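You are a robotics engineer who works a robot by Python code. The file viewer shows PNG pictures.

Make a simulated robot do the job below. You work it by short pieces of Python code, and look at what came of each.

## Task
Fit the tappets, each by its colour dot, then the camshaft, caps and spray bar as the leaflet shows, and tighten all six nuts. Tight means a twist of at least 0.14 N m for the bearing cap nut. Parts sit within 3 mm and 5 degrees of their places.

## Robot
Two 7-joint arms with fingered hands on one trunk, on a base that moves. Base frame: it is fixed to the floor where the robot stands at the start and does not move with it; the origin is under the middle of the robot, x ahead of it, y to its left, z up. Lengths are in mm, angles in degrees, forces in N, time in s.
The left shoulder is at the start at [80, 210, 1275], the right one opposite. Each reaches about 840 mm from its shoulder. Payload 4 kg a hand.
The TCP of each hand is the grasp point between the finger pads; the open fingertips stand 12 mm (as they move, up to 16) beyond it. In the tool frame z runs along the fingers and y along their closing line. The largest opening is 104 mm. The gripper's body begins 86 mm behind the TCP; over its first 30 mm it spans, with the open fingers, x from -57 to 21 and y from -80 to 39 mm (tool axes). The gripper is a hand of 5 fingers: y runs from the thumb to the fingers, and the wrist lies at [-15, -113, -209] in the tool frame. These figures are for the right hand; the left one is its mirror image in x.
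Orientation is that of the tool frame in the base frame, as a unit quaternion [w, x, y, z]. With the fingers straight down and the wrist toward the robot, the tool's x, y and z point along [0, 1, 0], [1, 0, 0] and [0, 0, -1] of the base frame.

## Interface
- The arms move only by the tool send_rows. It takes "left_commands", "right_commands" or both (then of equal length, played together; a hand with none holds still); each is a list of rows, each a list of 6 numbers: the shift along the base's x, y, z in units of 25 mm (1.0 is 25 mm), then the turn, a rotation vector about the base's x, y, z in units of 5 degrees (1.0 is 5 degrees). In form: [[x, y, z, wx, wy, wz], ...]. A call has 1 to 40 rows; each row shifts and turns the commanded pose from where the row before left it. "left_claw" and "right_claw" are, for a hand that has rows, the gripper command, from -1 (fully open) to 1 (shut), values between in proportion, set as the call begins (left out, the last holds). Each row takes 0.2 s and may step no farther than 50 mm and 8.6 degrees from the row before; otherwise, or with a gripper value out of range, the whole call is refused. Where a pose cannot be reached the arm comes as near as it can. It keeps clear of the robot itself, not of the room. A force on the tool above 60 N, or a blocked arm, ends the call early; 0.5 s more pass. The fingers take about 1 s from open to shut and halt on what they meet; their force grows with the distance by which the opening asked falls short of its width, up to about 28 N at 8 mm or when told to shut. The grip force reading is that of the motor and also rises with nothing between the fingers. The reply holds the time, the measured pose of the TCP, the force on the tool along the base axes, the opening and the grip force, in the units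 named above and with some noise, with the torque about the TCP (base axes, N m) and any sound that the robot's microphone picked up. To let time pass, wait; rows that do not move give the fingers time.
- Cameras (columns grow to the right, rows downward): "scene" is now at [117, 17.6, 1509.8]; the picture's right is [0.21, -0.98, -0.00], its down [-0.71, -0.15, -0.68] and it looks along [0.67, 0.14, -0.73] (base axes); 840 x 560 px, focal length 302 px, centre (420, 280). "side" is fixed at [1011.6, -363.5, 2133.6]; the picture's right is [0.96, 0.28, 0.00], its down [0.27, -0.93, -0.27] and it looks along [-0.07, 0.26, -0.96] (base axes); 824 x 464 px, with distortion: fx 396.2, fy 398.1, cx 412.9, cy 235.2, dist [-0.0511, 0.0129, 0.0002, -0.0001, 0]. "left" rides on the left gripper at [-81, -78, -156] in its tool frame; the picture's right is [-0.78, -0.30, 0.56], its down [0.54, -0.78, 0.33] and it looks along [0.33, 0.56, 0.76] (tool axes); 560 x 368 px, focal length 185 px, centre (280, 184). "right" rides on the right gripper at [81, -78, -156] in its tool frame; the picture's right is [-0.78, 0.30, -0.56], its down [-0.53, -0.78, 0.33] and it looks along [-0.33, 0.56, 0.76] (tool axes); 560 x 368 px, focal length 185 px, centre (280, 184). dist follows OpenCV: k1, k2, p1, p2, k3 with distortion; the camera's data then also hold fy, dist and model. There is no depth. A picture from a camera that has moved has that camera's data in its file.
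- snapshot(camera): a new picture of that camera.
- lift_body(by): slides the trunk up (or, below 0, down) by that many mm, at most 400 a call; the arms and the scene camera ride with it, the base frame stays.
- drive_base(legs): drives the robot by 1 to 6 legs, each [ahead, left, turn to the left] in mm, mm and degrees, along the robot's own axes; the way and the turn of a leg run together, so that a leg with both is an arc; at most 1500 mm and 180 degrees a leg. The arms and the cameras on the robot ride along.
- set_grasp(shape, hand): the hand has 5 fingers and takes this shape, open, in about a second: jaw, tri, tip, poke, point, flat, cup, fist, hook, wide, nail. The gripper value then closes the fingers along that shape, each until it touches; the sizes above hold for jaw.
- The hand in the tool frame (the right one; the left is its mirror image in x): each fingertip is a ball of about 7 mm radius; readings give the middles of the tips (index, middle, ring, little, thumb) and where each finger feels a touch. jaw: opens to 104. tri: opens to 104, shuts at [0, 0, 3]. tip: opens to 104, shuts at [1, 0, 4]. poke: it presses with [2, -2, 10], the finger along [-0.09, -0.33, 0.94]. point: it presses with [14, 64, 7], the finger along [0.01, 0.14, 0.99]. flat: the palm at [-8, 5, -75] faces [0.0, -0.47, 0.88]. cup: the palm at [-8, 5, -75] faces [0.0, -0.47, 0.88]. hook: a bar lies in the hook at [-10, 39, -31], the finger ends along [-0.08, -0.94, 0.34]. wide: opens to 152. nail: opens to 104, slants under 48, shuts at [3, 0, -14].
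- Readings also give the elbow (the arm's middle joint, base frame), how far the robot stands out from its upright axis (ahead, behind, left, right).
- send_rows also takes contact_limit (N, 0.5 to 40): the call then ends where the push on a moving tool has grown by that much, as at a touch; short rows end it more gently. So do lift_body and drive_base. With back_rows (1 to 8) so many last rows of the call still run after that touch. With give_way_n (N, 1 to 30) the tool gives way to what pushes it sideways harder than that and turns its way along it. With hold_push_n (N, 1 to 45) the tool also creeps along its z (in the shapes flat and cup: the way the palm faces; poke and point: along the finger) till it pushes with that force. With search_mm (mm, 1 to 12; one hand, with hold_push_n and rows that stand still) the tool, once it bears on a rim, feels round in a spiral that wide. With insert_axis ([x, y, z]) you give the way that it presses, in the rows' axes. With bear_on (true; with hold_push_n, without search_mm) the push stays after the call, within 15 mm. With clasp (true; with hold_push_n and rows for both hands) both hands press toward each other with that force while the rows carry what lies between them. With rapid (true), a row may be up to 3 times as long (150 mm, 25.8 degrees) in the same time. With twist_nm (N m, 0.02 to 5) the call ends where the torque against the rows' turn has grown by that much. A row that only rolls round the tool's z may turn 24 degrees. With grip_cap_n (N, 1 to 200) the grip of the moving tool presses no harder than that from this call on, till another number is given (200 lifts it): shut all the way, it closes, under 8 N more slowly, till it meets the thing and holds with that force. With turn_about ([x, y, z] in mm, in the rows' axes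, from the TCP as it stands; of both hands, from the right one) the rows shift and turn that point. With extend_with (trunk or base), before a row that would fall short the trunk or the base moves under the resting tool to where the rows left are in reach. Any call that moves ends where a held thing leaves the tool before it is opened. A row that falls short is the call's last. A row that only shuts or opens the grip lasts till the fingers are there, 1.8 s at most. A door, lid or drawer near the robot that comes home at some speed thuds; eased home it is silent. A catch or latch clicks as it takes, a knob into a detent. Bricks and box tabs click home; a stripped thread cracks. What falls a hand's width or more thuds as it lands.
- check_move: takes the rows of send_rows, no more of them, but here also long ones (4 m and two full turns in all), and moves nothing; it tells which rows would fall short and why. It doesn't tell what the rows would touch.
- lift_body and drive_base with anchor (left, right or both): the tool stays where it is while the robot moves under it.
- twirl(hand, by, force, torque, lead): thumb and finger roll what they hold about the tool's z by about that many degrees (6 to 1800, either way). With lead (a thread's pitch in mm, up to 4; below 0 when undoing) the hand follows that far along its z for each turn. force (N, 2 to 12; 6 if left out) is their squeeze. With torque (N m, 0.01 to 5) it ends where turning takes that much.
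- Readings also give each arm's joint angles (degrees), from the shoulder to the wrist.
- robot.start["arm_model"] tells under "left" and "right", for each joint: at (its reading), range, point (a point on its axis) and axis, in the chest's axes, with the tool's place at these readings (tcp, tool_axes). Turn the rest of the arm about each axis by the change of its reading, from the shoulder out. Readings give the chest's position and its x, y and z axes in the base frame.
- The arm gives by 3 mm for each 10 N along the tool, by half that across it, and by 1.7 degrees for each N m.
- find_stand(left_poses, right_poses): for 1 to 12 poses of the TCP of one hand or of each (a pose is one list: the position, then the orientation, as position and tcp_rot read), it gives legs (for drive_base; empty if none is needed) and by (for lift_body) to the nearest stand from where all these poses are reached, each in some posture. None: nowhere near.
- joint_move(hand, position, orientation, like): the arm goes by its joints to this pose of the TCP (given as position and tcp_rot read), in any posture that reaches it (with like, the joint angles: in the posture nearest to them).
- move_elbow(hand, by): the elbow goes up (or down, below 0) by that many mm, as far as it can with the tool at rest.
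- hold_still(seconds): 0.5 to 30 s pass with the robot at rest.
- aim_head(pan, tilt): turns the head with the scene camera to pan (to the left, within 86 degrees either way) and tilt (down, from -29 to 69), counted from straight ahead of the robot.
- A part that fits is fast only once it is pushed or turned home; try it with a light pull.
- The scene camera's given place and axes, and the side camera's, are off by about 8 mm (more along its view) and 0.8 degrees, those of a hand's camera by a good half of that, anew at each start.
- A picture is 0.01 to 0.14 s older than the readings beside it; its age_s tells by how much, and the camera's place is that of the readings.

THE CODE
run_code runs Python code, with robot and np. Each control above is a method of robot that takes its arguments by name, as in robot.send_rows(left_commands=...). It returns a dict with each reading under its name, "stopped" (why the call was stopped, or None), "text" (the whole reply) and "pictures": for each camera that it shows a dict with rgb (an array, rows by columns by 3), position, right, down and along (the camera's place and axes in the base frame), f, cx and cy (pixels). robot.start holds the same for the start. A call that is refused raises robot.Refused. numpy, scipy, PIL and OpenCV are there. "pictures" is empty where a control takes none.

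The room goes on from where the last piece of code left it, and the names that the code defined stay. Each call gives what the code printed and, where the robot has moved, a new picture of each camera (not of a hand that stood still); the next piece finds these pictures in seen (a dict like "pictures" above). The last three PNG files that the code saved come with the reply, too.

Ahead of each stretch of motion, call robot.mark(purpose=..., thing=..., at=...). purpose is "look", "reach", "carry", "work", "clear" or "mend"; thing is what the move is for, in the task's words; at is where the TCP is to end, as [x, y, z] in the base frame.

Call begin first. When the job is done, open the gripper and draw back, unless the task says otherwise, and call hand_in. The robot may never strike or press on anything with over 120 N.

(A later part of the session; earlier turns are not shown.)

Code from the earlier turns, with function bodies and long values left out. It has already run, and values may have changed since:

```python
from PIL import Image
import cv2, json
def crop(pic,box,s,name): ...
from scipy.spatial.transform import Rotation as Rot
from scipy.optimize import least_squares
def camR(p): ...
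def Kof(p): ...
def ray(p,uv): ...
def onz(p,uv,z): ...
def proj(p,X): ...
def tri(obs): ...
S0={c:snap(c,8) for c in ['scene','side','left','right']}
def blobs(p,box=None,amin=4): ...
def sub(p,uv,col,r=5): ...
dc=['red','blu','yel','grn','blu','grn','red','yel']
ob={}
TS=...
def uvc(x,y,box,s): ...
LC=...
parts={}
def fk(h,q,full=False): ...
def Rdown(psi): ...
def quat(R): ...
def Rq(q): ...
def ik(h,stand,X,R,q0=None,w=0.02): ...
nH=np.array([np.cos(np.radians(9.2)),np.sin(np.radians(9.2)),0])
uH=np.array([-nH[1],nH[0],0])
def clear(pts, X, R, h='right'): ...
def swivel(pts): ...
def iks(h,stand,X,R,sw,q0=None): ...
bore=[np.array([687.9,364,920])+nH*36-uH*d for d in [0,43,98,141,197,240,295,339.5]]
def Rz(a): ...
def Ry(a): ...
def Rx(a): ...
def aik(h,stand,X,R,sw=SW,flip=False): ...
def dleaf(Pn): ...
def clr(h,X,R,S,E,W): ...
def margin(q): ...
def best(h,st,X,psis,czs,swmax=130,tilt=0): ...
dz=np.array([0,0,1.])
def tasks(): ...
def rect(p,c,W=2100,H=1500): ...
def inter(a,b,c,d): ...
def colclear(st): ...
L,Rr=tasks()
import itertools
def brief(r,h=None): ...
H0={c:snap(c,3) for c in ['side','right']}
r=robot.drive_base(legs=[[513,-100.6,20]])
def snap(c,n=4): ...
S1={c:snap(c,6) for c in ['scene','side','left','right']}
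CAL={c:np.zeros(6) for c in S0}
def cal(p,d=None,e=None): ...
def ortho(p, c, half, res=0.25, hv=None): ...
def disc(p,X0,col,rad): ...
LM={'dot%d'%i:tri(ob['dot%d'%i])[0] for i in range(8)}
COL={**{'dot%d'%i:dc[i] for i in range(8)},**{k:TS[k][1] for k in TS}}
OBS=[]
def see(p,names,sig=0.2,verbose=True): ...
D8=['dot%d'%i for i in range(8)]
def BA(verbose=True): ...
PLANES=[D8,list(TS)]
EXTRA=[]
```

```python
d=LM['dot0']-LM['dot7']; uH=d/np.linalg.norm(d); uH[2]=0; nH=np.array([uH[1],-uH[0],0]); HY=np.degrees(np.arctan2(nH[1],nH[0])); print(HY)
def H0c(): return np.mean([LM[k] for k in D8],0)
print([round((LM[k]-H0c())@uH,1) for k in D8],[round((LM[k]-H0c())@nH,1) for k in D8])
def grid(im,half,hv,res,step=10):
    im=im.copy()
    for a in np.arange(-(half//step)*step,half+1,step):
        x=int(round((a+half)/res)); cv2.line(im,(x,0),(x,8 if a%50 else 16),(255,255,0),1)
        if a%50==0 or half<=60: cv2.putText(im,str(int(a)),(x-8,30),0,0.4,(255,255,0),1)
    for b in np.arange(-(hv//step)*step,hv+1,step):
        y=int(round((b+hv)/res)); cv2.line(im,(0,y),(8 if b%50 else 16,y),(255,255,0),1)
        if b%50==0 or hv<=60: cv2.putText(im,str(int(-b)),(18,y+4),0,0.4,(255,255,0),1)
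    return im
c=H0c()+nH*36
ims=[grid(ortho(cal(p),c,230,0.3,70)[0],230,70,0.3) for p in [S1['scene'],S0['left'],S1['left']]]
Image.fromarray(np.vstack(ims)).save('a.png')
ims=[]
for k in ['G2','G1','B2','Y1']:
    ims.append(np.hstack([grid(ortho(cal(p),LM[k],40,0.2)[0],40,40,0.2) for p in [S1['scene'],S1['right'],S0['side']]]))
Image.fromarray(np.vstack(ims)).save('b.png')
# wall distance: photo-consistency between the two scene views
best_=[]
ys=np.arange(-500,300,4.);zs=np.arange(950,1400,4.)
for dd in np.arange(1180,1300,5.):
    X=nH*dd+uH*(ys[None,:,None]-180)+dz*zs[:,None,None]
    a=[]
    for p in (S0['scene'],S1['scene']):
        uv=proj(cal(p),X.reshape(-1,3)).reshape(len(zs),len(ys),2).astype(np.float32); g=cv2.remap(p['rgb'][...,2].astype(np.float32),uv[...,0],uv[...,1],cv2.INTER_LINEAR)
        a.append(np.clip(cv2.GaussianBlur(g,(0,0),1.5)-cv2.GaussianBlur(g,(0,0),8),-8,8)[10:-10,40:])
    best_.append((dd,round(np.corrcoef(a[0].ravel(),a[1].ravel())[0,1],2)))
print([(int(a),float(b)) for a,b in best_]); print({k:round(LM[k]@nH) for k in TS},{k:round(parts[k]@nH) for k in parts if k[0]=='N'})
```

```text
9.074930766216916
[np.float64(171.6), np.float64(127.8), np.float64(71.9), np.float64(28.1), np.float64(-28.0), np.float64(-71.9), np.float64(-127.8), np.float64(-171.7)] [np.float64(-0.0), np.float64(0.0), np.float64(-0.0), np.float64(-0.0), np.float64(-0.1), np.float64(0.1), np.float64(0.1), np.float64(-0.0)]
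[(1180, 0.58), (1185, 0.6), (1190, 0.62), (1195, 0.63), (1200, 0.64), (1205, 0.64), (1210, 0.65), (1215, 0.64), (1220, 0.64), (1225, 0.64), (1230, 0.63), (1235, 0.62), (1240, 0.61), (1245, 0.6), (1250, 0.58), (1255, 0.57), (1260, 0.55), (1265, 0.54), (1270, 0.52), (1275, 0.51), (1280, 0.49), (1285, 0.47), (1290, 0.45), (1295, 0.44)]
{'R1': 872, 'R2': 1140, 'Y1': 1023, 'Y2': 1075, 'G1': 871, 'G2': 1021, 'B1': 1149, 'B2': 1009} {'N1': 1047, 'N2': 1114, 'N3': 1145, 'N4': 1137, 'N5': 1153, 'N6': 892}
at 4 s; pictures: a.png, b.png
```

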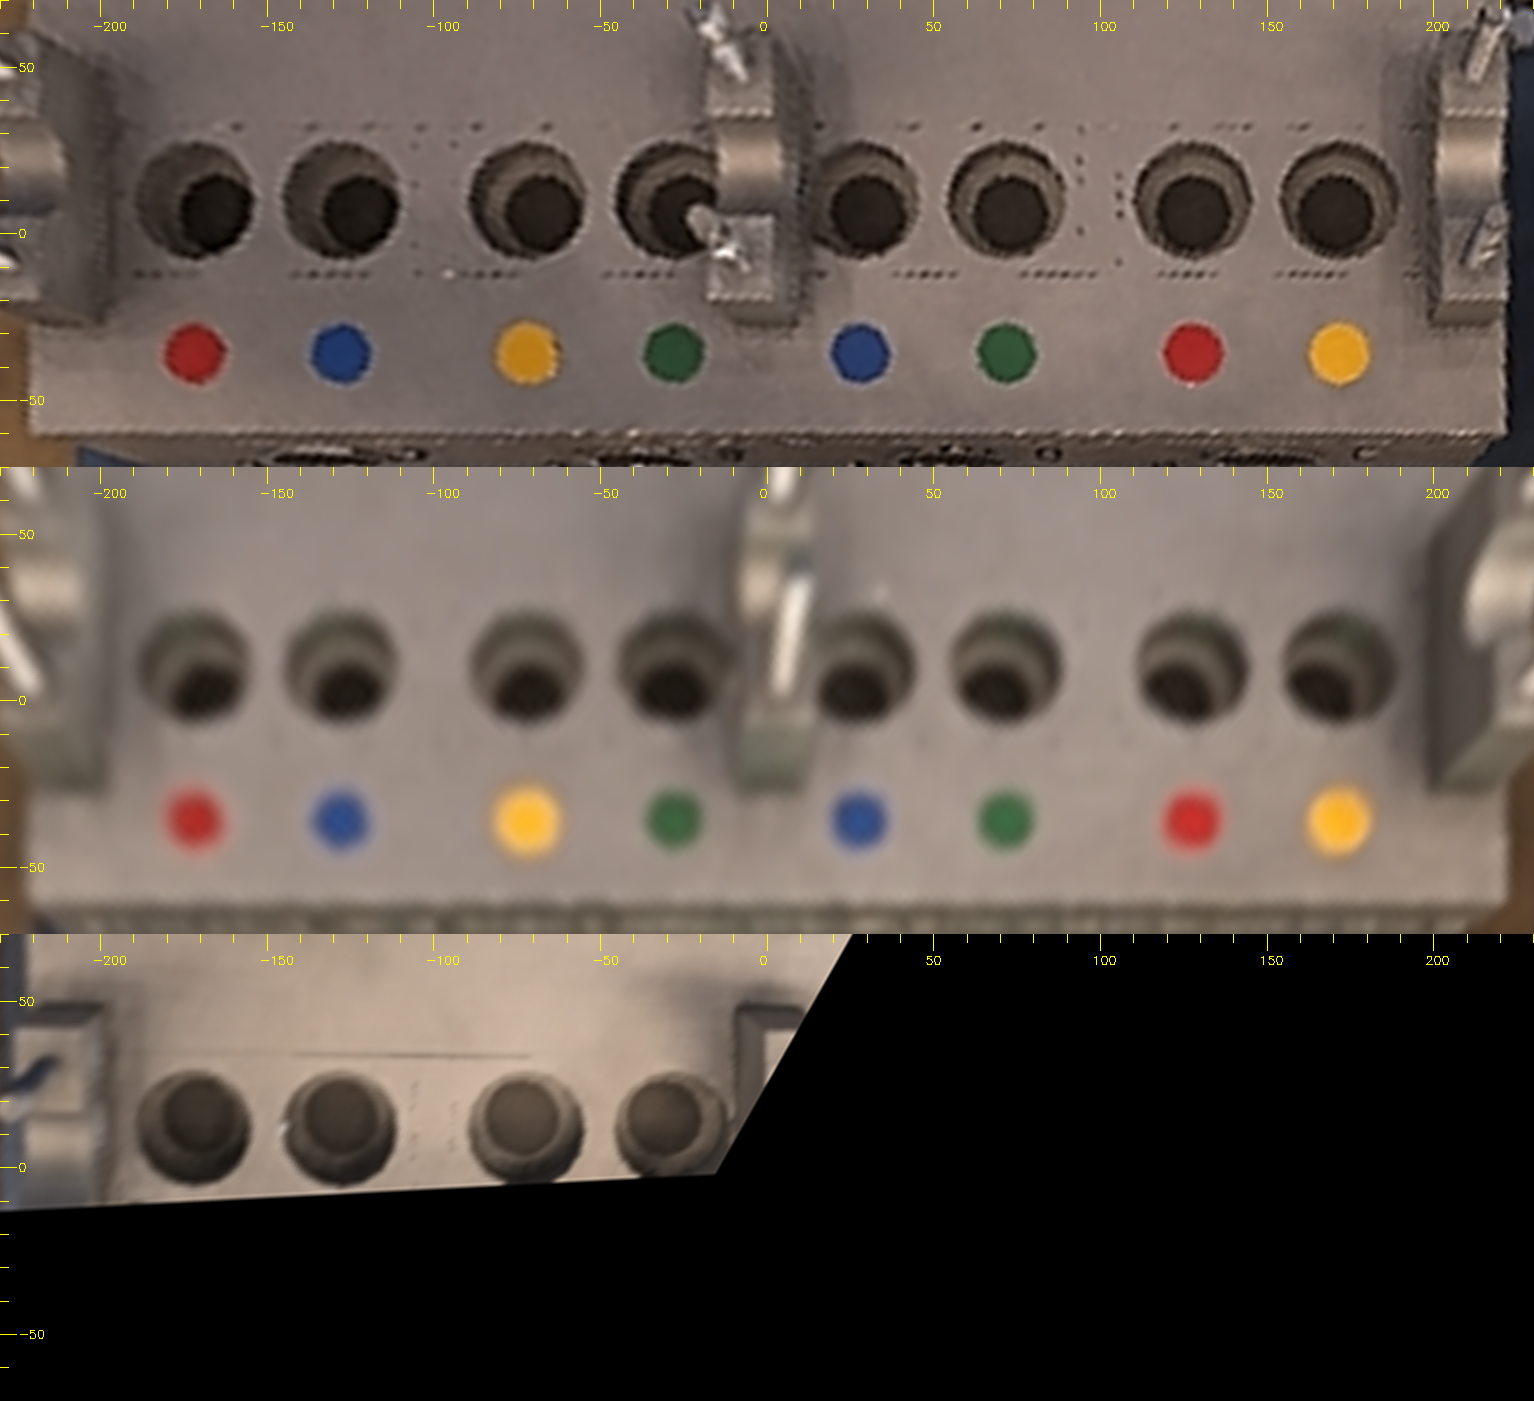

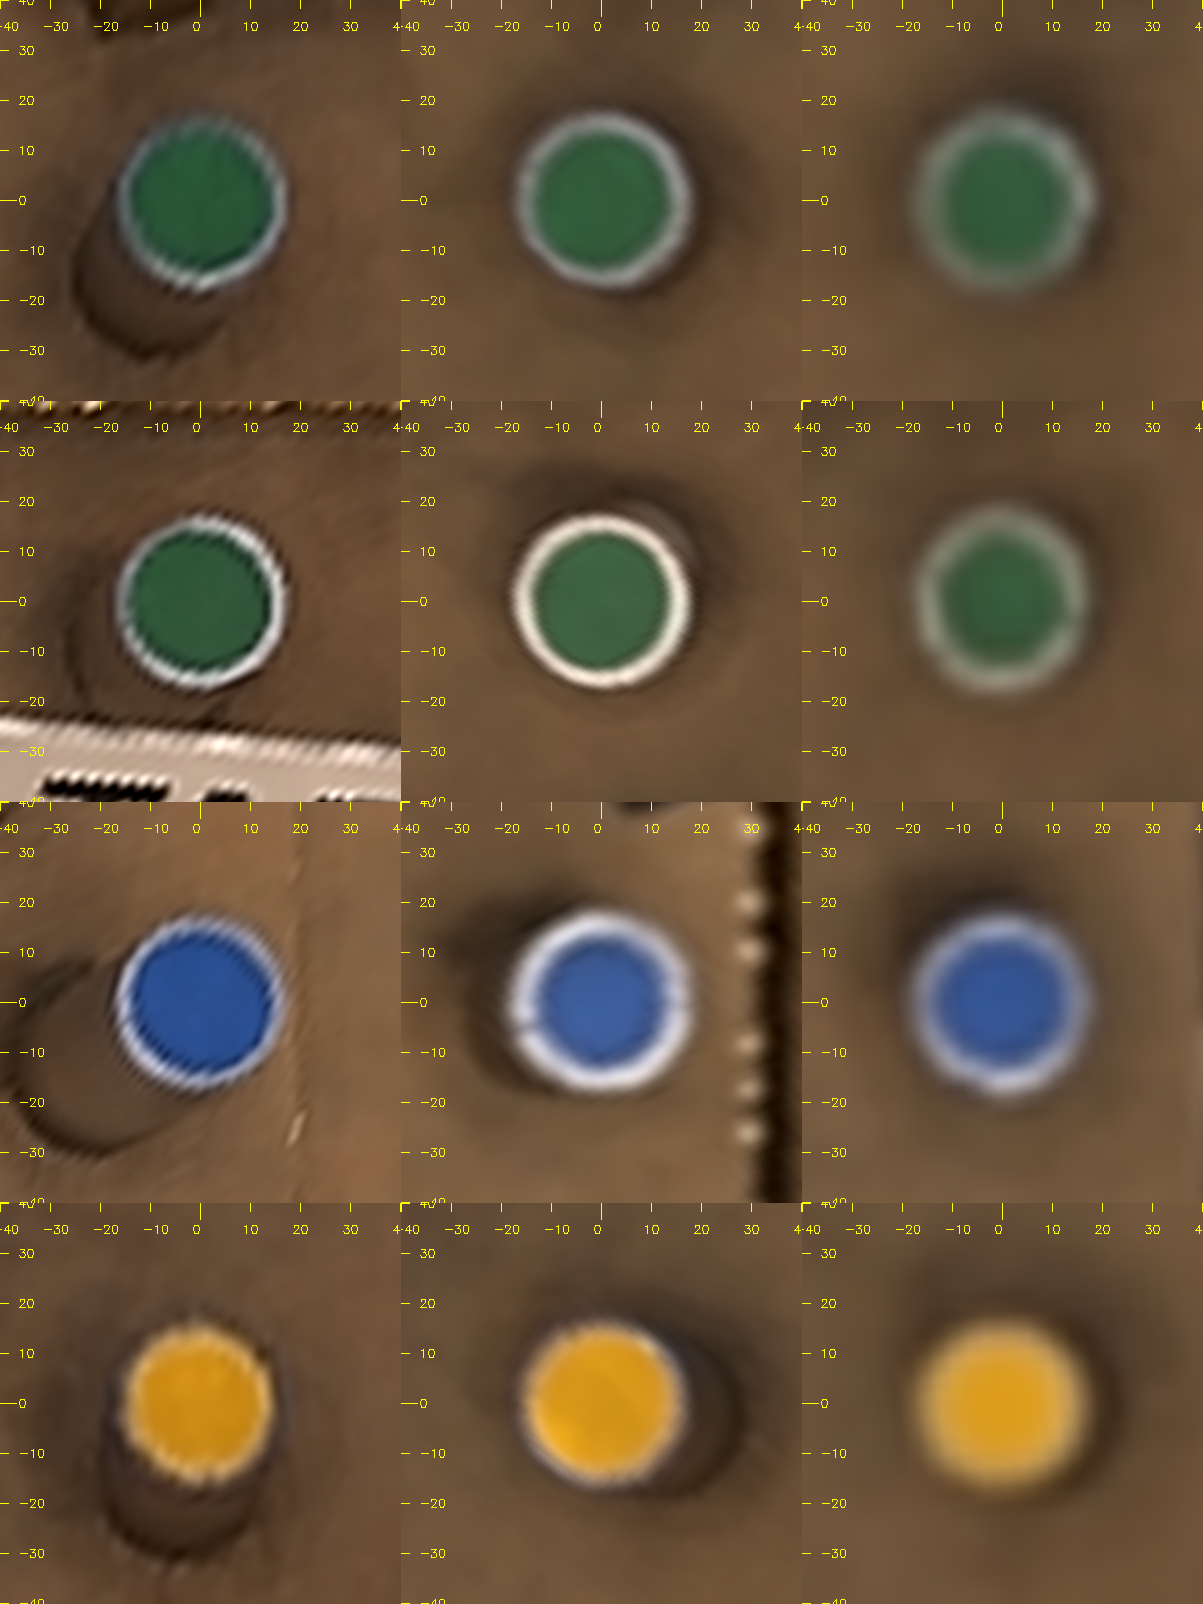

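```python
from scipy.ndimage import map_coordinates
def circ(p,X0,rad,sign=1,span=3.,angs=None,show=False):
    # fit a circle on plane z to the radial edge (sign=+1: brighter outside)
    q=cal(p); X0=np.array(X0,float); g=q['rgb'].astype(float).mean(-1)
    th=np.radians(np.arange(0,360,5.) if angs is None else angs)
    for it in range(3):
        rs=np.arange(rad-span,rad+span,0.1); dirs=np.cos(th)[:,None]*nH+np.sin(th)[:,None]*uH
        X=X0+dirs[:,None,:]*rs[None,:,None]; uv=proj(q,X.reshape(-1,3)).reshape(len(th),len(rs),2)
        ok=(uv[...,0].min(1)>1)&(uv[...,1].min(1)>1)&(uv[...,0].max(1)<g.shape[1]-2)&(uv[...,1].max(1)<g.shape[0]-2)
        v=map_coordinates(g,[uv[...,1],uv[...,0]],order=3,mode='nearest'); dv=sign*np.gradient(v,axis=1)
        i=dv.argmax(1); w=dv.max(1); ok&=(i>1)&(i<len(rs)-2)&(w>0.3*np.median(w))
        Pe=X[np.arange(len(th)),i][ok]
        s=least_squares(lambda x:np.hypot(*(Pe[:,:2]-x[:2]).T)-x[2],[*X0[:2],rad],loss='cauchy',f_scale=0.3)
        X0[:2]=s.x[:2]; rad=s.x[2]
    return proj(q,X0)[0],rad,X0,np.median(np.abs(s.fun)),ok.sum()
UB=[172,128,72,28,-28,-72,-128,-172]
for i in range(8): LM['b%d'%i]=LM['dot%d'%i]+46*nH
def seeb(p,ids,sig=0.25,verbose=True):
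    for i in ids:
        uv,rr,X,e,n=circ(p,LM['b%d'%i],17.4); OBS.append((p,'b%d'%i,uv,sig))
        if verbose: print(p['cam'],i,round(rr,2),np.round([(X-LM['b%d'%i])@nH,(X-LM['b%d'%i])@uH],2),round(e,2),n)
seeb(S1['scene'],[0,1,2,5,6,7]); seeb(S0['left'],[0,1,2,5,6,7]); seeb(S1['left'],[0,1,2]); seeb(S0['side'],[1,2,5,6],verbose=False)
PLANES[0]=D8+['b%d'%i for i in range(8)]
for k in ['G1','G2','B2','B1']:
    for p in (S1['scene'],S1['right']): print(k,p['cam'],np.round(circ(p,LM[k],17,-1,2)[1],2))
BA()
MOUNT={'right':(np.array([81,-78,-156.])),'left':np.array([-81,-78,-156.])}
def toolpose(r,h): return np.array(r[h+'_position'],float),Rq(r[h+'_tcp_rot'])
def overlay(p,pts,box,s,rad=None):
    q=cal(p); im=np.array(Image.fromarray(p['rgb']).crop(box).resize((int((box[2]-box[0])*s),int((box[3]-box[1])*s)),Image.BICUBIC))
    for X in pts:
        uv=(proj(q,X)[0]-box[:2]+.5)*s-.5; cv2.drawMarker(im,tuple(int(round(a)) for a in uv),(0,255,0),0,7,1)
        if rad: cv2.circle(im,tuple(int(round(a)) for a in uv),int(rad*s*q['f']/((X-q['position'])@q['along'])),(0,255,0),1)
    return im
ims=[]
for h in ['right','left']:
    X,R=toolpose(r,h); tips=np.array(r[h+'_fingertips'])@R.T+X
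    p=dict(S1[h]); p['rgb']=(255*(p['rgb']/255.)**0.6).astype(np.uint8)
    ims.append(overlay(p,tips[[0,1,4]],(230,135,330,305),7,7))
Image.fromarray(np.hstack(ims)).save('a.png')
```

```text
scene 0 17.62 [0.12 0.15] 0.2 70
scene 1 17.62 [-0.06  0.06] 0.2 72
scene 2 17.53 [-0.03 -0.05] 0.2 71
scene 5 17.61 [-0.17 -0.01] 0.11 71
scene 6 17.6 [-0.08  0.11] 0.12 72
scene 7 17.66 [-0.06 -0.06] 0.11 72
left 0 16.62 [0.47 0.  ] 0.31 72
left 1 16.5 [ 0.34 -0.29] 0.31 72
left 2 16.51 [0.31 0.08] 0.21 72
left 5 16.75 [0.25 0.19] 0.21 72
left 6 16.63 [-0.11  0.26] 0.21 72
left 7 16.97 [-0.08 -0.14] 0.29 72
left 0 17.27 [1.94 0.47] 0.19 72
left 1 17.25 [1.76 0.38] 0.18 61
left 2 17.45 [1.58 0.34] 0.11 52
G1 scene 16.84
G1 right 17.07
G2 scene 16.91
G2 right 17.18
B2 scene 16.89
B2 right 17.69
B1 scene 17.04
B1 right 17.49
scene [ 0.74 -1.23 -4.37 -0.66 -0.12  0.04] +- [2.3  2.48 2.97 0.11 0.1  0.11]
side [-0.16 -0.01  1.42  0.09  0.22 -0.11] +- [4.96 4.14 4.15 0.18 0.23 0.13]
left [ 1.88  0.8   3.24 -0.43  0.16 -0.04] +- [2.31 2.14 2.93 0.13 0.15 0.11]
right [ 0.65 -0.62 -4.02  0.05 -0.1   0.11] +- [2.66 2.65 3.34 0.23 0.23 0.15]
 view scene rms 0.05 [-0.06  0.01 -0.03 -0.01 -0.01  0.  ] []
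 view left rms 0.07 [ 0.03 -0.02  0.02 -0.    0.   -0.  ] []
 view side rms 0.07 [-0. -0.  0.  0.  0. -0.] []
 view scene rms 0.04 [ 0.06 -0.01  0.02  0.    0.01 -0.  ] []
 view right rms 0.06 [ 0.01 -0.01 -0.02  0.   -0.    0.  ] []
 view left rms 0.02 [-0.01  0.03 -0.   -0.   -0.    0.  ] []
B1 [1199.2 -199.6  850.8] [3.4 3.  3.4]
B2 [1102.3 -479.5  850.8] [3.6 3.6 3.4]
G1 [ 915.9 -191.9  850.8] [3.  2.7 3.4]
G2 [1058.7 -135.   850.8] [3.  2.7 3.4]
R1 [898.8 -78.2 850.8] [2.8 2.5 3.4]
R2 [1231.8 -458.8  850.8] [3.9 3.6 3.4]
Y1 [1038.4    6.7  850.8] [2.8 2.5 3.4]
Y2 [1163.4 -440.1  850.8] [3.7 3.5 3.4]
b0 [734.  377.4 909.8] [2.1 1.9 3.2]
b1 [740.9 333.9 909.8] [2.1 1.9 3.2]
b2 [749.6 278.5 909.8] [2.2 2.  3.2]
b5 [772.6 136.5 909.8] [2.4 2.1 3.2]
b6 [781.5  81.2 909.8] [2.5 2.2 3.2]
b7 [788.4  37.6 909.8] [2.5 2.3 3.2]
dot0 [688.3 369.9 909.8] [2.1 1.9 3.2]
dot1 [695.4 326.5 909.8] [2.1 1.9 3.2]
dot2 [704.2 271.3 909.8] [2.2 1.9 3.2]
dot3 [711.2 227.9 909.8] [2.2 2.  3.2]
dot4 [720.1 172.4 909.8] [2.3 2.1 3.2]
dot5 [727.2 129.1 909.8] [2.4 2.1 3.2]
dot6 [736.1  73.7 909.8] [2.4 2.2 3.2]
dot7 [743.   30.4 909.8] [2.5 2.2 3.2]
at 4 s; pictures: a.png
```

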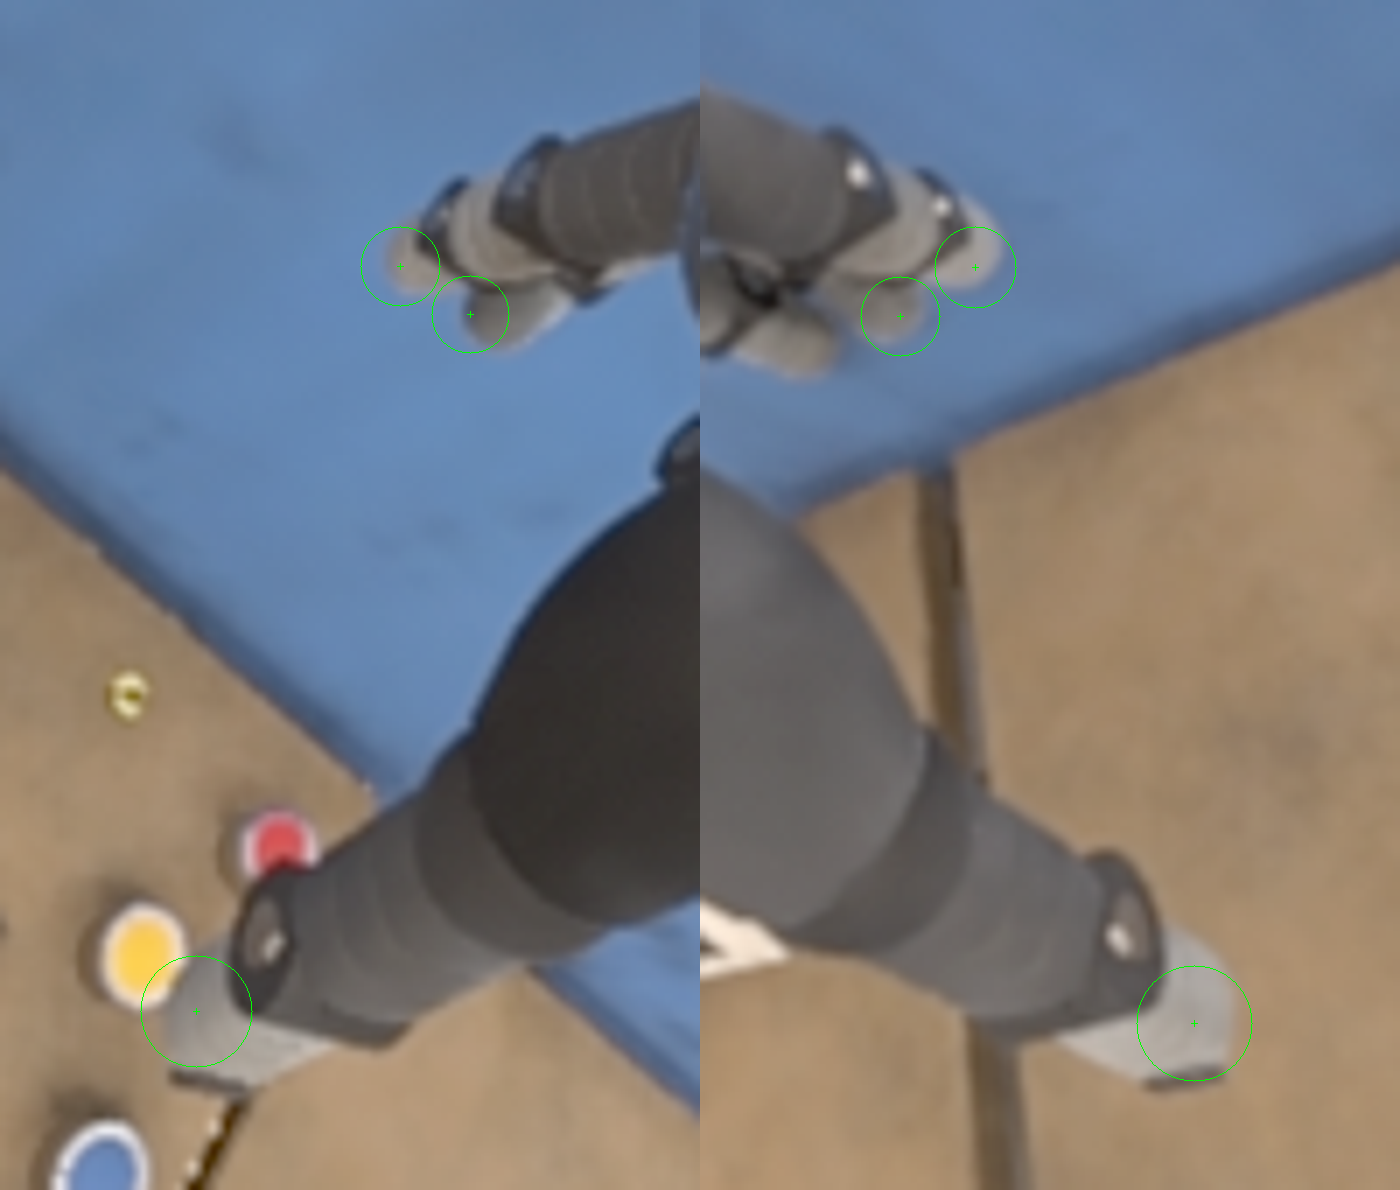

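```python
# leaflet corners again with the adjusted cameras
LC['TL'].append((S1['scene'],uvc(428,557,(480,330),4)))
LP={k:tri([(cal(p),uv) for p,uv in o]) for k,o in LC.items()}
for k in LP: print(k,np.round(LP[k][0],1),LP[k][1])
LTL,LTR,LBL,LBR=[LP[k][0]+3*dz for k in ['TL','TR','BL','BR']]
La=LTR-LTL;Lb=(LTL-LBL+LTR-LBR)/2;Lb=Lb-La*(Lb@La)/(La@La);Lo=LTL-Lb
ST=r
def stand(r=None):
    r=r or ST; c=r['chest position']; return (c[0],c[1],r['robot x, y, heading'][2],c[2])
def show(h,X,R,sws=(60,90,110,130),st=None):
    X=np.array(X,float); o=aik(h,st or stand(),X,R,sws)
    if o is None: print('   out of reach'); return
    q,S,E,W=o; ca,ch=clr(h,X,R,S,E,W)
    for i,s in enumerate(sws): print('   sw',s,np.round(q[i]).astype(int),'E',np.round(E[i]).astype(int),'arm',round(ca[i]),'hand',round(ch),'marg',round(margin(q[i])))
for k,pss in {'Y2':[-20,-45],'B2':[-20,-60],'R2':[-25],'B1':[0]}.items():
    for ps in pss: print(k,ps); show('right',LM[k]-3*dz,Rdown(ps))
for i,ps in [(0,40),(1,45),(2,45),(4,20)]:
    print('bore',i,ps); show('right',LM['dot%d'%i]+46*nH+10*dz,Rdown(ps))
```

```text
TL [ 787.1  -79.1 1089.3] [[-0.4, -0.3], [-0.3, 0.5], [-0.3, -0.2]]
TR [ 825.6 -498.8 1089.1] [[0.2, -0.4], [-0.2, 0.4], [-0.6, -0.0]]
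BL [635.  -91.  830.3] [[-0.1, -0.1], [0.2, 0.8], [-1.9, -0.4], [0.0, -0.2]]
BR [ 673.4 -511.5  829.6] [[-0.2, -0.0], [-0.3, 0.6], [-0.4, -0.3]]
Y2 -20
   sw 60 [ 83  54 -76  57  41 -45  19] E [ 754 -398 1094] arm -52 hand 185 marg 24
   sw 90 [  83   68 -103   57   56  -34   34] E [ 772 -435 1166] arm 1 hand 185 marg 24
   sw 110 [  79   77 -119   57   65  -26   43] E [ 797 -439 1216] arm 41 hand 185 marg 28
   sw 130 [  74   84 -136   57   75  -17   52] E [ 830 -426 1260] arm 79 hand 185 marg 11
Y2 -45
   sw 60 [ 77  53 -77  58  22 -57  57] E [ 774 -388 1093] arm -51 hand 210 marg 30
   sw 90 [  77   68 -103   58   39  -50   72] E [ 797 -422 1166] arm 10 hand 210 marg 30
   sw 110 [  74   77 -120   58   50  -43   82] E [ 823 -424 1217] arm 56 hand 210 marg 27
   sw 130 [  68   84 -136   58   60  -35   91] E [ 854 -407 1261] arm 97 hand 210 marg 11
B2 -20
   sw 60 [ 97  52 -80  65  44 -45  12] E [ 695 -410 1087] arm -48 hand 122 marg 10
   sw 90 [  96   68 -105   65   57  -33   28] E [ 710 -454 1166] arm -22 hand 122 marg 11
   sw 110 [  92   78 -121   65   64  -24   39] E [ 739 -463 1221] arm 10 hand 122 marg 15
   sw 130 [  85   86 -137   65   68  -14   53] E [ 777 -455 1269] arm 42 hand 122 marg 10
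B2 -60
   sw 60 [ 87  51 -81  66  17 -65  69] E [ 733 -400 1086] arm -48 hand 169 marg 20
   sw 90 [  86   68 -106   66   34  -58   86] E [ 757 -441 1166] arm -5 hand 169 marg 21
   sw 110 [  82   78 -121   66   45  -52   96] E [ 787 -445 1221] arm 38 hand 169 marg 25
   sw 130 [  75   86 -137   66   55  -43  106] E [ 824 -430 1270] arm 77 hand 169 marg 10
R2 -25
   sw 60 [ 64  60 -67  31  46 -40  16] E [ 834 -368 1121] arm -23 hand 254 marg 29
   sw 90 [ 65  68 -96  31  69 -33  24] E [ 845 -388 1166] arm 22 hand 254 marg 29
   sw 110 [  64   73 -115   31   86  -28   26] E [ 859 -389 1197] arm 56 hand 254 marg 29
   sw 130 [  61   78 -134   31  107  -23   24] E [ 877 -379 1225] arm 86 hand 254 marg 13
B1 0
   sw 60 [ 63  51 -81  66  32 -49  32] E [ 818 -349 1086] arm -51 hand 237 marg 44
   sw 90 [  62   68 -106   66   44  -39   50] E [ 857 -377 1166] arm 28 hand 237 marg 41
   sw 110 [  57   78 -121   66   51  -31   63] E [ 886 -368 1221] arm 85 hand 237 marg 26
   sw 130 [  50   86 -137   66   54  -22   78] E [ 913 -339 1270] arm 122 hand 237 marg 10
bore 0 40
   sw 60 [-39  60 -73  62  20 -82  80] E [ 807   32 1120] arm 33 hand 345 marg 33
   sw 90 [-37  75 -99  62  43 -74  93] E [ 830   58 1202] arm 89 hand 345 marg 41
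   sw 110 [ -40   85 -116   62   57  -66  100] E [ 819   75 1259] arm 125 hand 345 marg 31
   sw 130 [ -46   94 -133   62   72  -57  105] E [ 789   91 1308] arm 153 hand 345 marg 14
bore 1 45
   sw 60 [-28  57 -78  77  19 -83  77] E [ 839   -6 1107] arm 6 hand 294 marg 32
   sw 90 [ -28   75 -102   77   39  -74   94] E [ 867   26 1202] arm 82 hand 294 marg 41
   sw 110 [ -32   87 -117   77   52  -65  103] E [ 855   49 1267] arm 124 hand 294 marg 30
   sw 130 [ -39   97 -133   77   64  -55  111] E [ 821   70 1325] arm 155 hand 294 marg 14
bore 2 45
   sw 60 [-16  54 -85  90  17 -87  79] E [ 863  -49 1097] arm -4 hand 240 marg 28
   sw 90 [ -19   75 -106   90   36  -77   99] E [ 896   -8 1202] arm 81 hand 240 marg 38
   sw 110 [ -24   88 -119   90   47  -68  110] E [ 884   21 1274] arm 125 hand 240 marg 28
   sw 130 [ -33   99 -134   90   57  -57  119] E [ 846   49 1338] arm 157 hand 240 marg 13
bore 4 20
   sw 60 [  -8   52  -95  104   16 -107  105] E [ 876  -83 1090] arm -3 hand 181 marg 8
   sw 90 [ -14   74 -111  104   39  -96  126] E [ 910  -30 1202] arm 82 hand 181 marg 19
   sw 110 [ -21   89 -122  104   52  -85  137] E [ 896    7 1279] arm 127 hand 181 marg 25
   sw 130 [ -30  101 -135  104   62  -72  146] E [ 853   40 1346] arm 159 hand 181 marg 12
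at 4 s; pictures: none, as the robot has not moved
```

```python
def fkw(h,q,st=None):
    st=st or stand(); x,R,pts=fk(h,q,True); Rb=Rz(st[2]); O=np.array([st[0],st[1],st[3]])
    return Rb@x+O,Rb@R,pts@Rb.T+O
def simj(h,q0,q1,n=9,st=None):
    for t in np.linspace(0,1,n):
        q=np.array(q0)*(1-t)+np.array(q1)*t; X,R,p=fkw(h,q,st); ca,ch=clr(h,X,R,p[1],p[3][None],p[5])
        print(round(t,2),np.round(X).astype(int),'tilt %.0f'%np.degrees(np.arccos(-R[2,2])),'E',np.round(p[3]).astype(int),'arm',round(ca[0]),'hand',round(ch),'wall',round(1205-X@nH))
Xh=np.r_[LM['Y2'][:2],925]; Rh=Rdown(-35)
q1=aik('right',stand(),Xh,Rh,[120])[0][0]; print(q1)
simj('right',ST['right_joint angles'],q1)
robot.mark(purpose='reach',thing='yellow tappet',at=[*np.round(LM['Y2'][:2],1),850])
ST=robot.joint_move(hand='right',position=Xh.tolist(),orientation=quat(Rh),like=q1.tolist()); brief(ST); print(ST['text'])
```

```text
[  77.19617095   91.14563114 -124.22625087   68.0455449    64.04636035
  -37.43336879   70.74612193]
code17:8: RuntimeWarning: invalid value encountered in arccos
  print(round(t,2),np.round(X).astype(int),'tilt %.0f'%np.degrees(np.arccos(-R[2,2])),'E',np.round(p[3]).astype(int),'arm',round(ca[0]),'hand',round(ch),'wall',round(1205-X@nH))
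0.0 [1118 -302 1195] tilt nan E [ 800 -436 1213] arm 64 hand 301 wall 148
0.12 [1139 -299 1161] tilt 3 E [ 801 -438 1222] arm 74 hand 300 wall 127
0.25 [1156 -302 1124] tilt 5 E [ 801 -440 1232] arm 83 hand 295 wall 111
0.38 [1168 -311 1085] tilt 6 E [ 802 -441 1242] arm 93 hand 285 wall 100
0.5 [1176 -326 1047] tilt 6 E [ 803 -441 1253] arm 103 hand 272 wall 95
0.62 [1180 -347 1011] tilt 5 E [ 805 -441 1263] arm 114 hand 255 wall 95
0.75 [1179 -374  978] tilt 4 E [ 807 -440 1273] arm 119 hand 237 wall 100
0.88 [1173 -405  949] tilt 2 E [ 809 -439 1283] arm 118 hand 219 wall 110
1.0 [1163 -439  926] tilt nan E [ 811 -437 1293] arm 114 hand 199 wall 126
left [910.5, 450.1, 1205.9] psi 20.8 z [-0.003, -0.001, -1.0] F [-0.3, 0.5, 0.8] w 103.8 gf 0.0 q [34, 69, -24, 94, 36, -116, 12] elbow [664, 442, 1145]
right [1162.3, -439.4, 924.5] psi -34.7 z [-0.002, -0.001, -1.0] F [-0.6, 1.6, 0.0] w 102.0 gf 0.0 q [80, 89, -119, 69, 61, -41, 68] elbow [800, -448, 1274]
t 7.6 stopped None base [508.8, -11.5, 20.8] cz 1274.3
t: 7.6
left_position: [910.5, 450.1, 1205.9]
left_tcp_rot: [-0.001, 0.568, 0.823, -0.001]
left_force: [-0.3, 0.5, 0.8]
left_wrist_torque: [0.01, 0.0, 0.01]
left_grip_width: 103.8
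left_gripper_force: 0.0
left_shape: jaw
left_fingertips: [[-6.7, 57.4, 2.9], [10.9, 59.5, 4.2], [27.9, 60.7, 0.1], [42.4, 57.1, -18.6], [-0.8, -59.2, 2.1]]
left_joint angles: [33.5, 68.9, -23.7, 93.6, 36.1, -115.5, 11.9]
left_elbow: [663.6, 441.7, 1145.4]
right_position: [1162.3, -439.4, 924.5]
right_tcp_rot: [0.0, 0.886, 0.464, -0.001]
right_force: [-0.6, 1.6, 0.0]
right_wrist_torque: [0.03, -0.01, 0.0]
right_grip_width: 102.0
right_gripper_force: 0.0
right_shape: tri
right_fingertips: [[8.6, 57.4, 2.6], [-8.3, 59.2, 4.2], [-24.6, -6.9, -54.6], [-36.2, -10.0, -61.2], [-0.6, -59.9, 2.0]]
right_joint angles: [79.9, 88.6, -118.7, 68.9, 60.9, -40.7, 67.7]
right_elbow: [800.3, -447.6, 1273.8]
trunk travel left (down, up): [-650.0, 190.0]
robot x, y, heading: [508.8, -11.5, 20.8]
stands out: [612.0, 270.0, 435.0, 708.0]
chest position: [514.2, -9.2, 1274.3]
chest axes: [[0.9347, 0.3555, -0.0012], [-0.3555, 0.9347, 0.0004], [0.0012, 0.0, 1.0]]
head pan, tilt: [11.9, 46.7]
at 8 s; pictures: scene, right, side
```

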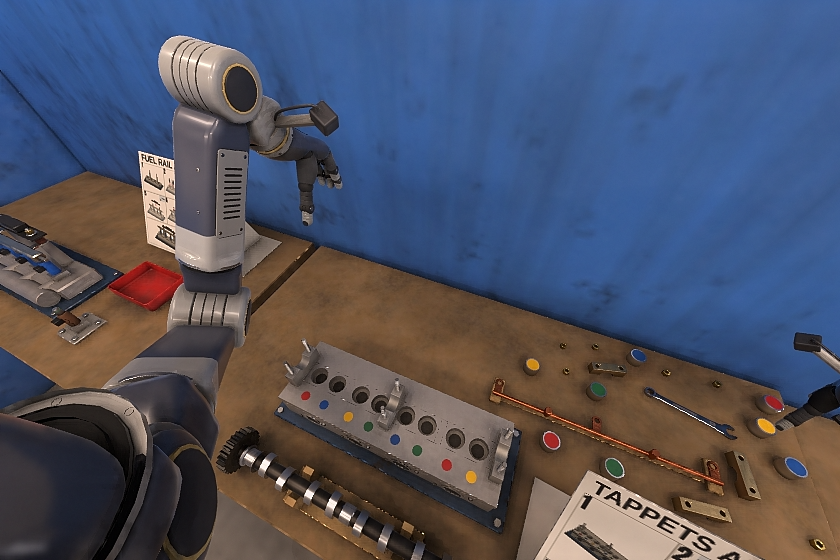

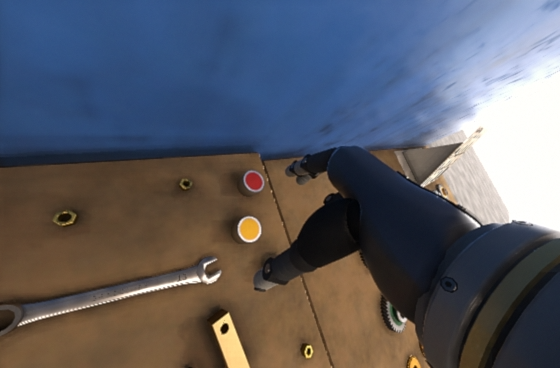

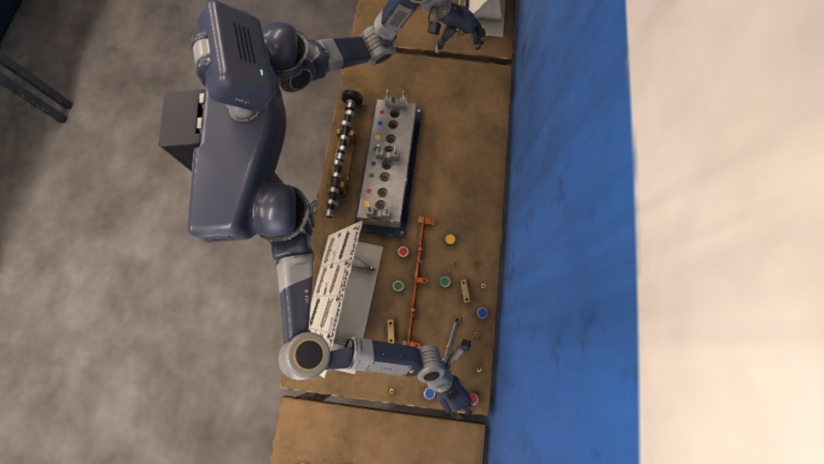

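```python
S2={c:snap(c,3) for c in ['right','scene']}
see(S2['right'],['Y2','R2'],0.15); see(S2['scene'],['dot0','dot3','dot7','Y1','B1','R1','B2'],verbose=False)
def hole(p,X0,rad):
    uv,rr,X,e,n=circ(p,X0,rad,1,2.2); return uv,rr,X
zt=LM['Y2'][2]-25
for k,z in {'C1a':20,'C1b':20,'C2a':20,'C2b':20,'C3a':20,'C3b':20}.items():
    o=[]
    LM[k]=onz(cal(S0['side']),proj(S0['side'],parts[k])[0],zt+z)
ims=[]
for k in ['C2b','C1a','C3a']:
    ims.append(np.hstack([grid(ortho(cal(p),LM[k],30,0.2)[0],30,30,0.2) for p in [S1['scene'],S1['right'],S0['side'],S2['right']]]))
Image.fromarray(np.vstack(ims)).save('a.png')
BA()
crop(S2['right'],(0,140,340,368),4,'b.png')
```

```text
right Y2 [249.4 228.6] 13.4 [ 1.1 -0.7  0. ]
right R2 [253.7 180.5] 14.1 [ 1.9 -1.1 -0. ]
scene [ 1.51 -0.75 -4.96 -0.65 -0.1   0.04] +- [1.69 2.28 2.28 0.1  0.08 0.08]
side [-0.5   0.43  0.36  0.06  0.22 -0.1 ] +- [4.83 4.04 3.17 0.16 0.21 0.08]
left [ 2.54  0.45  2.77 -0.42  0.18 -0.04] +- [2.01 1.81 2.38 0.12 0.14 0.09]
right [ 1.49  0.44 -3.71  0.03 -0.11  0.12] +- [2.18 1.76 2.54 0.2  0.19 0.14]
 view scene rms 0.06 [-0.07 -0.   -0.03 -0.   -0.02  0.  ] []
 view left rms 0.07 [ 0.04 -0.04  0.03 -0.    0.   -0.  ] []
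 view side rms 0.07 [-0.  0.  0.  0.  0. -0.] []
 view scene rms 0.04 [ 0.03 -0.01 -0.01  0.    0.01 -0.  ] []
 view right rms 0.07 [ 0.08 -0.07 -0.08  0.01  0.    0.01] []
 view left rms 0.02 [-0.    0.04 -0.02 -0.01  0.    0.  ] []
 view right rms 0.04 [-0.06  0.07  0.05 -0.01 -0.   -0.  ] []
 view scene rms 0.04 [ 0.04  0.01  0.03 -0.    0.01  0.  ] []
B1 [1199.4 -201.   850.7] [1.3 1.4 3. ]
B2 [1102.4 -481.   850.7] [1.4 1.6 3. ]
G1 [ 915.9 -193.2  850.6] [1.2 1.2 3. ]
G2 [1058.8 -136.3  850.7] [1.1 1.3 3. ]
R1 [898.8 -79.4 850.7] [1.1 1.2 3. ]
R2 [1232.3 -460.6  850.7] [1.5 1.6 3. ]
Y1 [1038.5    5.5  850.7] [1.1 1.3 3. ]
Y2 [1163.3 -441.5  850.7] [1.4 1.6 3. ]
b0 [734.  376.5 909.6] [1.2 1.2 2.9]
b1 [740.9 332.9 909.6] [1.2 1.2 2.9]
b2 [749.6 277.5 909.6] [1.2 1.2 2.9]
b5 [772.6 135.4 909.6] [1.2 1.2 2.9]
b6 [781.5  80.1 909.6] [1.2 1.2 2.9]
b7 [788.4  36.4 909.6] [1.2 1.2 2.9]
dot0 [688.2 369.  909.6] [1.2 1.2 2.9]
dot1 [695.3 325.5 909.6] [1.2 1.2 2.9]
dot2 [704.2 270.3 909.6] [1.2 1.2 2.9]
dot3 [711.2 226.8 909.6] [1.2 1.2 2.9]
dot4 [720.  171.3 909.6] [1.2 1.2 2.9]
dot5 [727.1 128.  909.6] [1.2 1.2 2.9]
dot6 [736.1  72.6 909.6] [1.2 1.2 2.9]
dot7 [743.   29.2 909.6] [1.2 1.2 2.9]
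at 8 s; pictures: a.png, b.png
```

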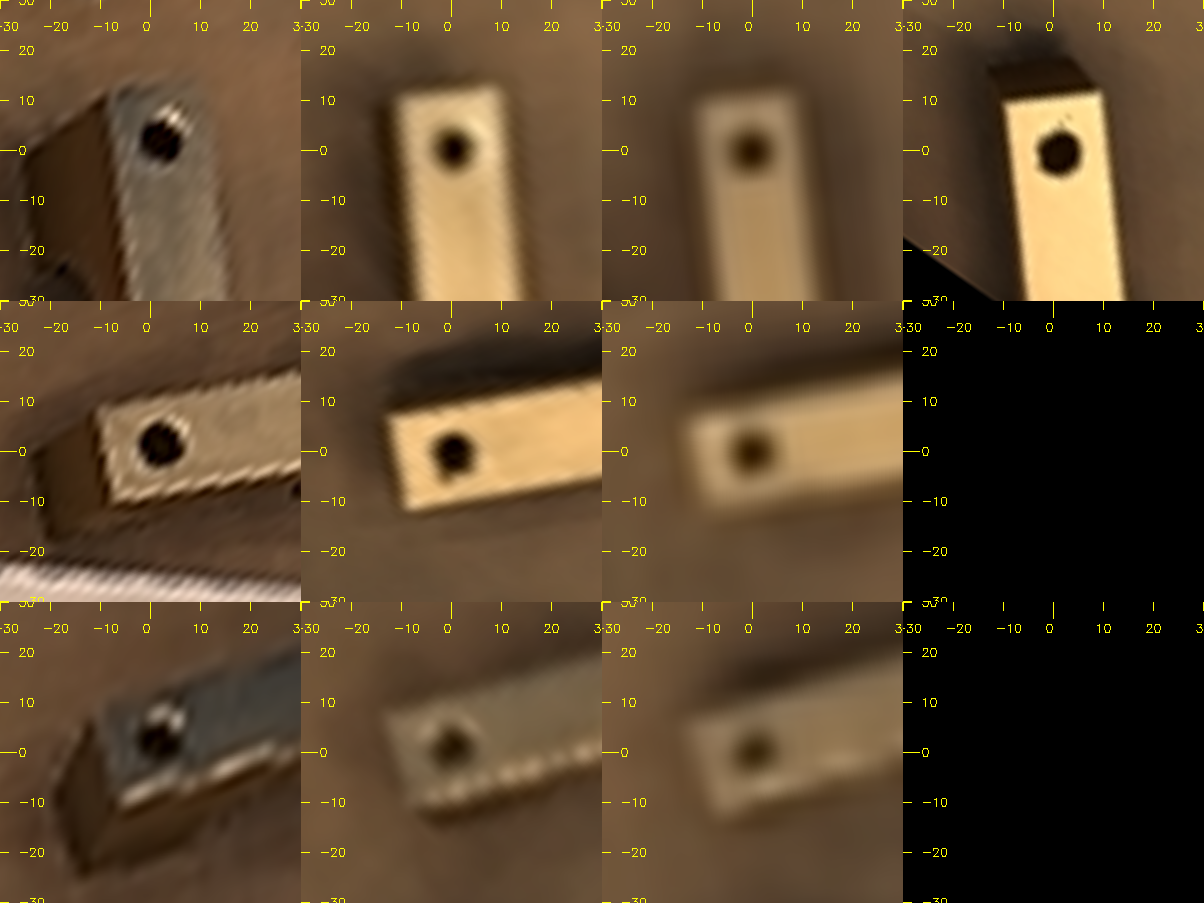

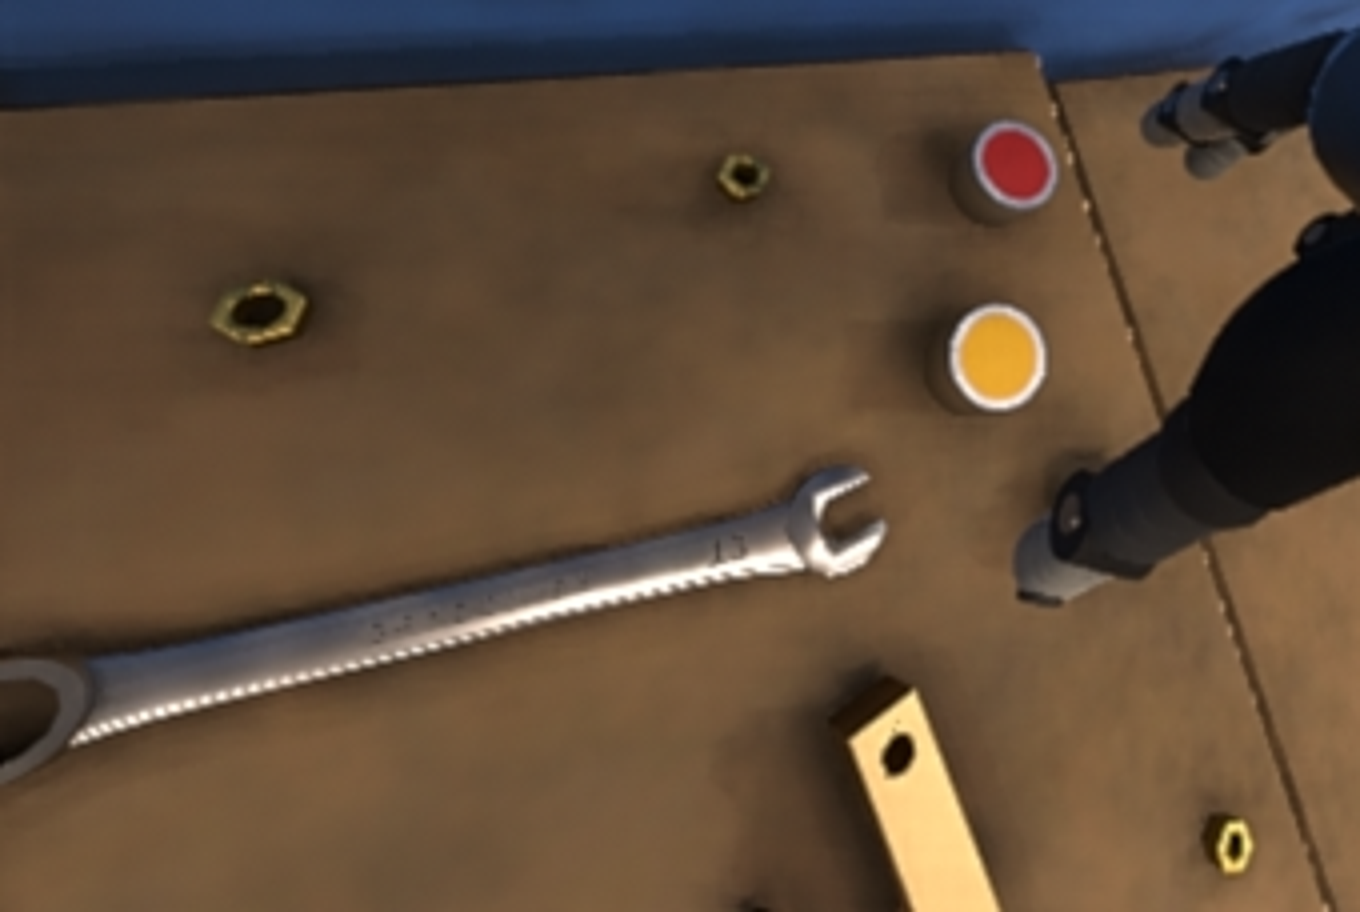

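```python
from scipy.spatial.transform import Slerp
for p,r_ in [(robot.start['pictures']['right'],robot.start),(S0['right'],robot.start),(S2['right'],ST),(seen['right'],ST)]:
    X,R=toolpose(r_,'right'); print(np.round(p['position'],2),np.round(R.T@(np.array(p['position'])-X),2),np.round(camR(p)@R,3).tolist())
def claw(w): return float(np.clip(1-2*w/104.,-1,1))
def plan(X0,R0_,wps,vmax=44.,wmax=7.8,acc=16.,blend=40.,vend=None):
    # wps: list of (X,R[,blend]); returns poses, one per row, along a rounded path
    Pn=[np.array(X0,float)]+[np.array(w[0],float) for w in wps]; Rs=[R0_]+[w[1] for w in wps]
    rv=[np.degrees(Rot.from_matrix(R@R0_.T).as_rotvec()) for R in Rs]
    k=vmax/wmax; Q=[np.r_[p,k*v] for p,v in zip(Pn,rv)]
    pts=[Q[0]]
    for i in range(1,len(Q)-1):
        b=wps[i-1][2] if len(wps[i-1])>2 else blend
        la,lb=np.linalg.norm(Q[i]-Q[i-1]),np.linalg.norm(Q[i+1]-Q[i])
        a=Q[i]+(Q[i-1]-Q[i])*min(b/la,.5 if i>1 else .9); c=Q[i]+(Q[i+1]-Q[i])*min(b/lb,.5 if i<len(Q)-2 else .9)
        pts+=[(1-t)**2*a+2*t*(1-t)*Q[i]+t*t*c for t in np.linspace(0,1,12)]
    pts=np.array(pts+[Q[-1]]); dd=np.diff(pts,axis=0); ds=np.maximum(np.linalg.norm(dd[:,:3],axis=1),np.linalg.norm(dd[:,3:],axis=1))
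    s=np.r_[0,np.cumsum(ds+1e-9)]; Lt=s[-1]
    for n in range(1,200):
        i=np.arange(n); v=np.minimum(vmax,np.minimum(acc*(i+.7),acc*.8*(n-i-.4)))
        if v.sum()>=Lt: break
    ss=np.cumsum(v)*Lt/v.sum(); out=np.stack([np.interp(ss,s,pts[:,j]) for j in range(6)],1)
    return [(o[:3],Rot.from_rotvec(np.radians(o[3:]/k)).as_matrix()@R0_) for o in out]
def torows(X0,R0_,poses):
    rows=[]
    for X,R in poses:
        rows.append([*((X-X0)/25),*(np.degrees(Rot.from_matrix(R@R0_.T).as_rotvec())/5)]); X0,R0_=X,R
    return [[round(float(a),5) for a in r_] for r_ in rows]
ZERO=[0.]*6
def send(h,rows,w=None,**kw):
    global ST
    a={h+'_commands':rows}
    if w is not None: a[h+'_claw']=claw(w)
    ST=robot.send_rows(**a,**kw); return ST
def cur(h): return toolpose(ST,h)
def go(h,wps,w=None,pk={},**kw):
    X,R=cur(h); rows=torows(X,R,plan(X,R,wps,**pk))
    while rows:
        send(h,rows[:40],w,**kw); rows=rows[40:]
        if ST['stopped']: break
    brief(ST,h); return ST
def extra(r=None):
    r=r or ST
    print({k:v for k,v in r.items() if k not in robot.start and k!='pictures'})
robot.mark(purpose='reach',thing='yellow tappet',at=[*np.round(LM['Y2'][:2],1),845])
go('right',[(np.r_[LM['Y2'][:2],845],Rdown(-35))],w=50,pk=dict(acc=8)); print(ST['right_fingertips']); extra()
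S3=snap('right',3); see(S3,['R2']); print(disc(S3,LM['Y2'],'yel',12))
crop(S3,(200,140,360,280),7,'a.png')
```

```text
[ 389.  -408.4 1348. ] [  79.78  -78.82 -154.5 ] [[-0.777, 0.294, -0.556], [-0.533, -0.777, 0.334], [-0.334, 0.557, 0.761]]
[ 389.  -408.4 1348. ] [  79.78  -78.82 -154.5 ] [[-0.777, 0.294, -0.556], [-0.533, -0.777, 0.334], [-0.334, 0.557, 0.761]]
[1146.7 -328.8 1080.2] [  81.75  -75.96 -155.77] [[-0.776, 0.296, -0.557], [-0.535, -0.776, 0.334], [-0.333, 0.557, 0.761]]
[1146.7 -328.8 1080.2] [  81.75  -75.96 -155.77] [[-0.776, 0.296, -0.557], [-0.535, -0.776, 0.334], [-0.333, 0.557, 0.761]]
right [1164.2, -443.2, 845.4] psi -35.3 z [-0.004, -0.002, -1.0] F [0.3, 0.0, -0.3] w 49.8 gf 0.0 q [76, 78, -122, 59, 54, -34, 72] elbow [814, -430, 1224]
t 9.3 stopped None base [508.8, -11.5, 20.8] cz 1273.4
[[8.7, 31.4, 4.4], [-8.7, 31.9, 3.6], [-25.5, -6.6, -55.9], [-36.6, -8.0, -61.7], [0.0, -33.5, 3.5]]
{"right joints allow a turn about the tool's z of": [80.0, -10.0]}
right R2 [282.5 156. ] 13.2 [ 0.3 -1.3  0. ]
(array([294.10738808, 224.45397453]), np.float64(16.21792919401003), array([1153.39833762, -456.13992833,  850.66689301]))
at 9 s; pictures: scene, right, side, a.png
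```

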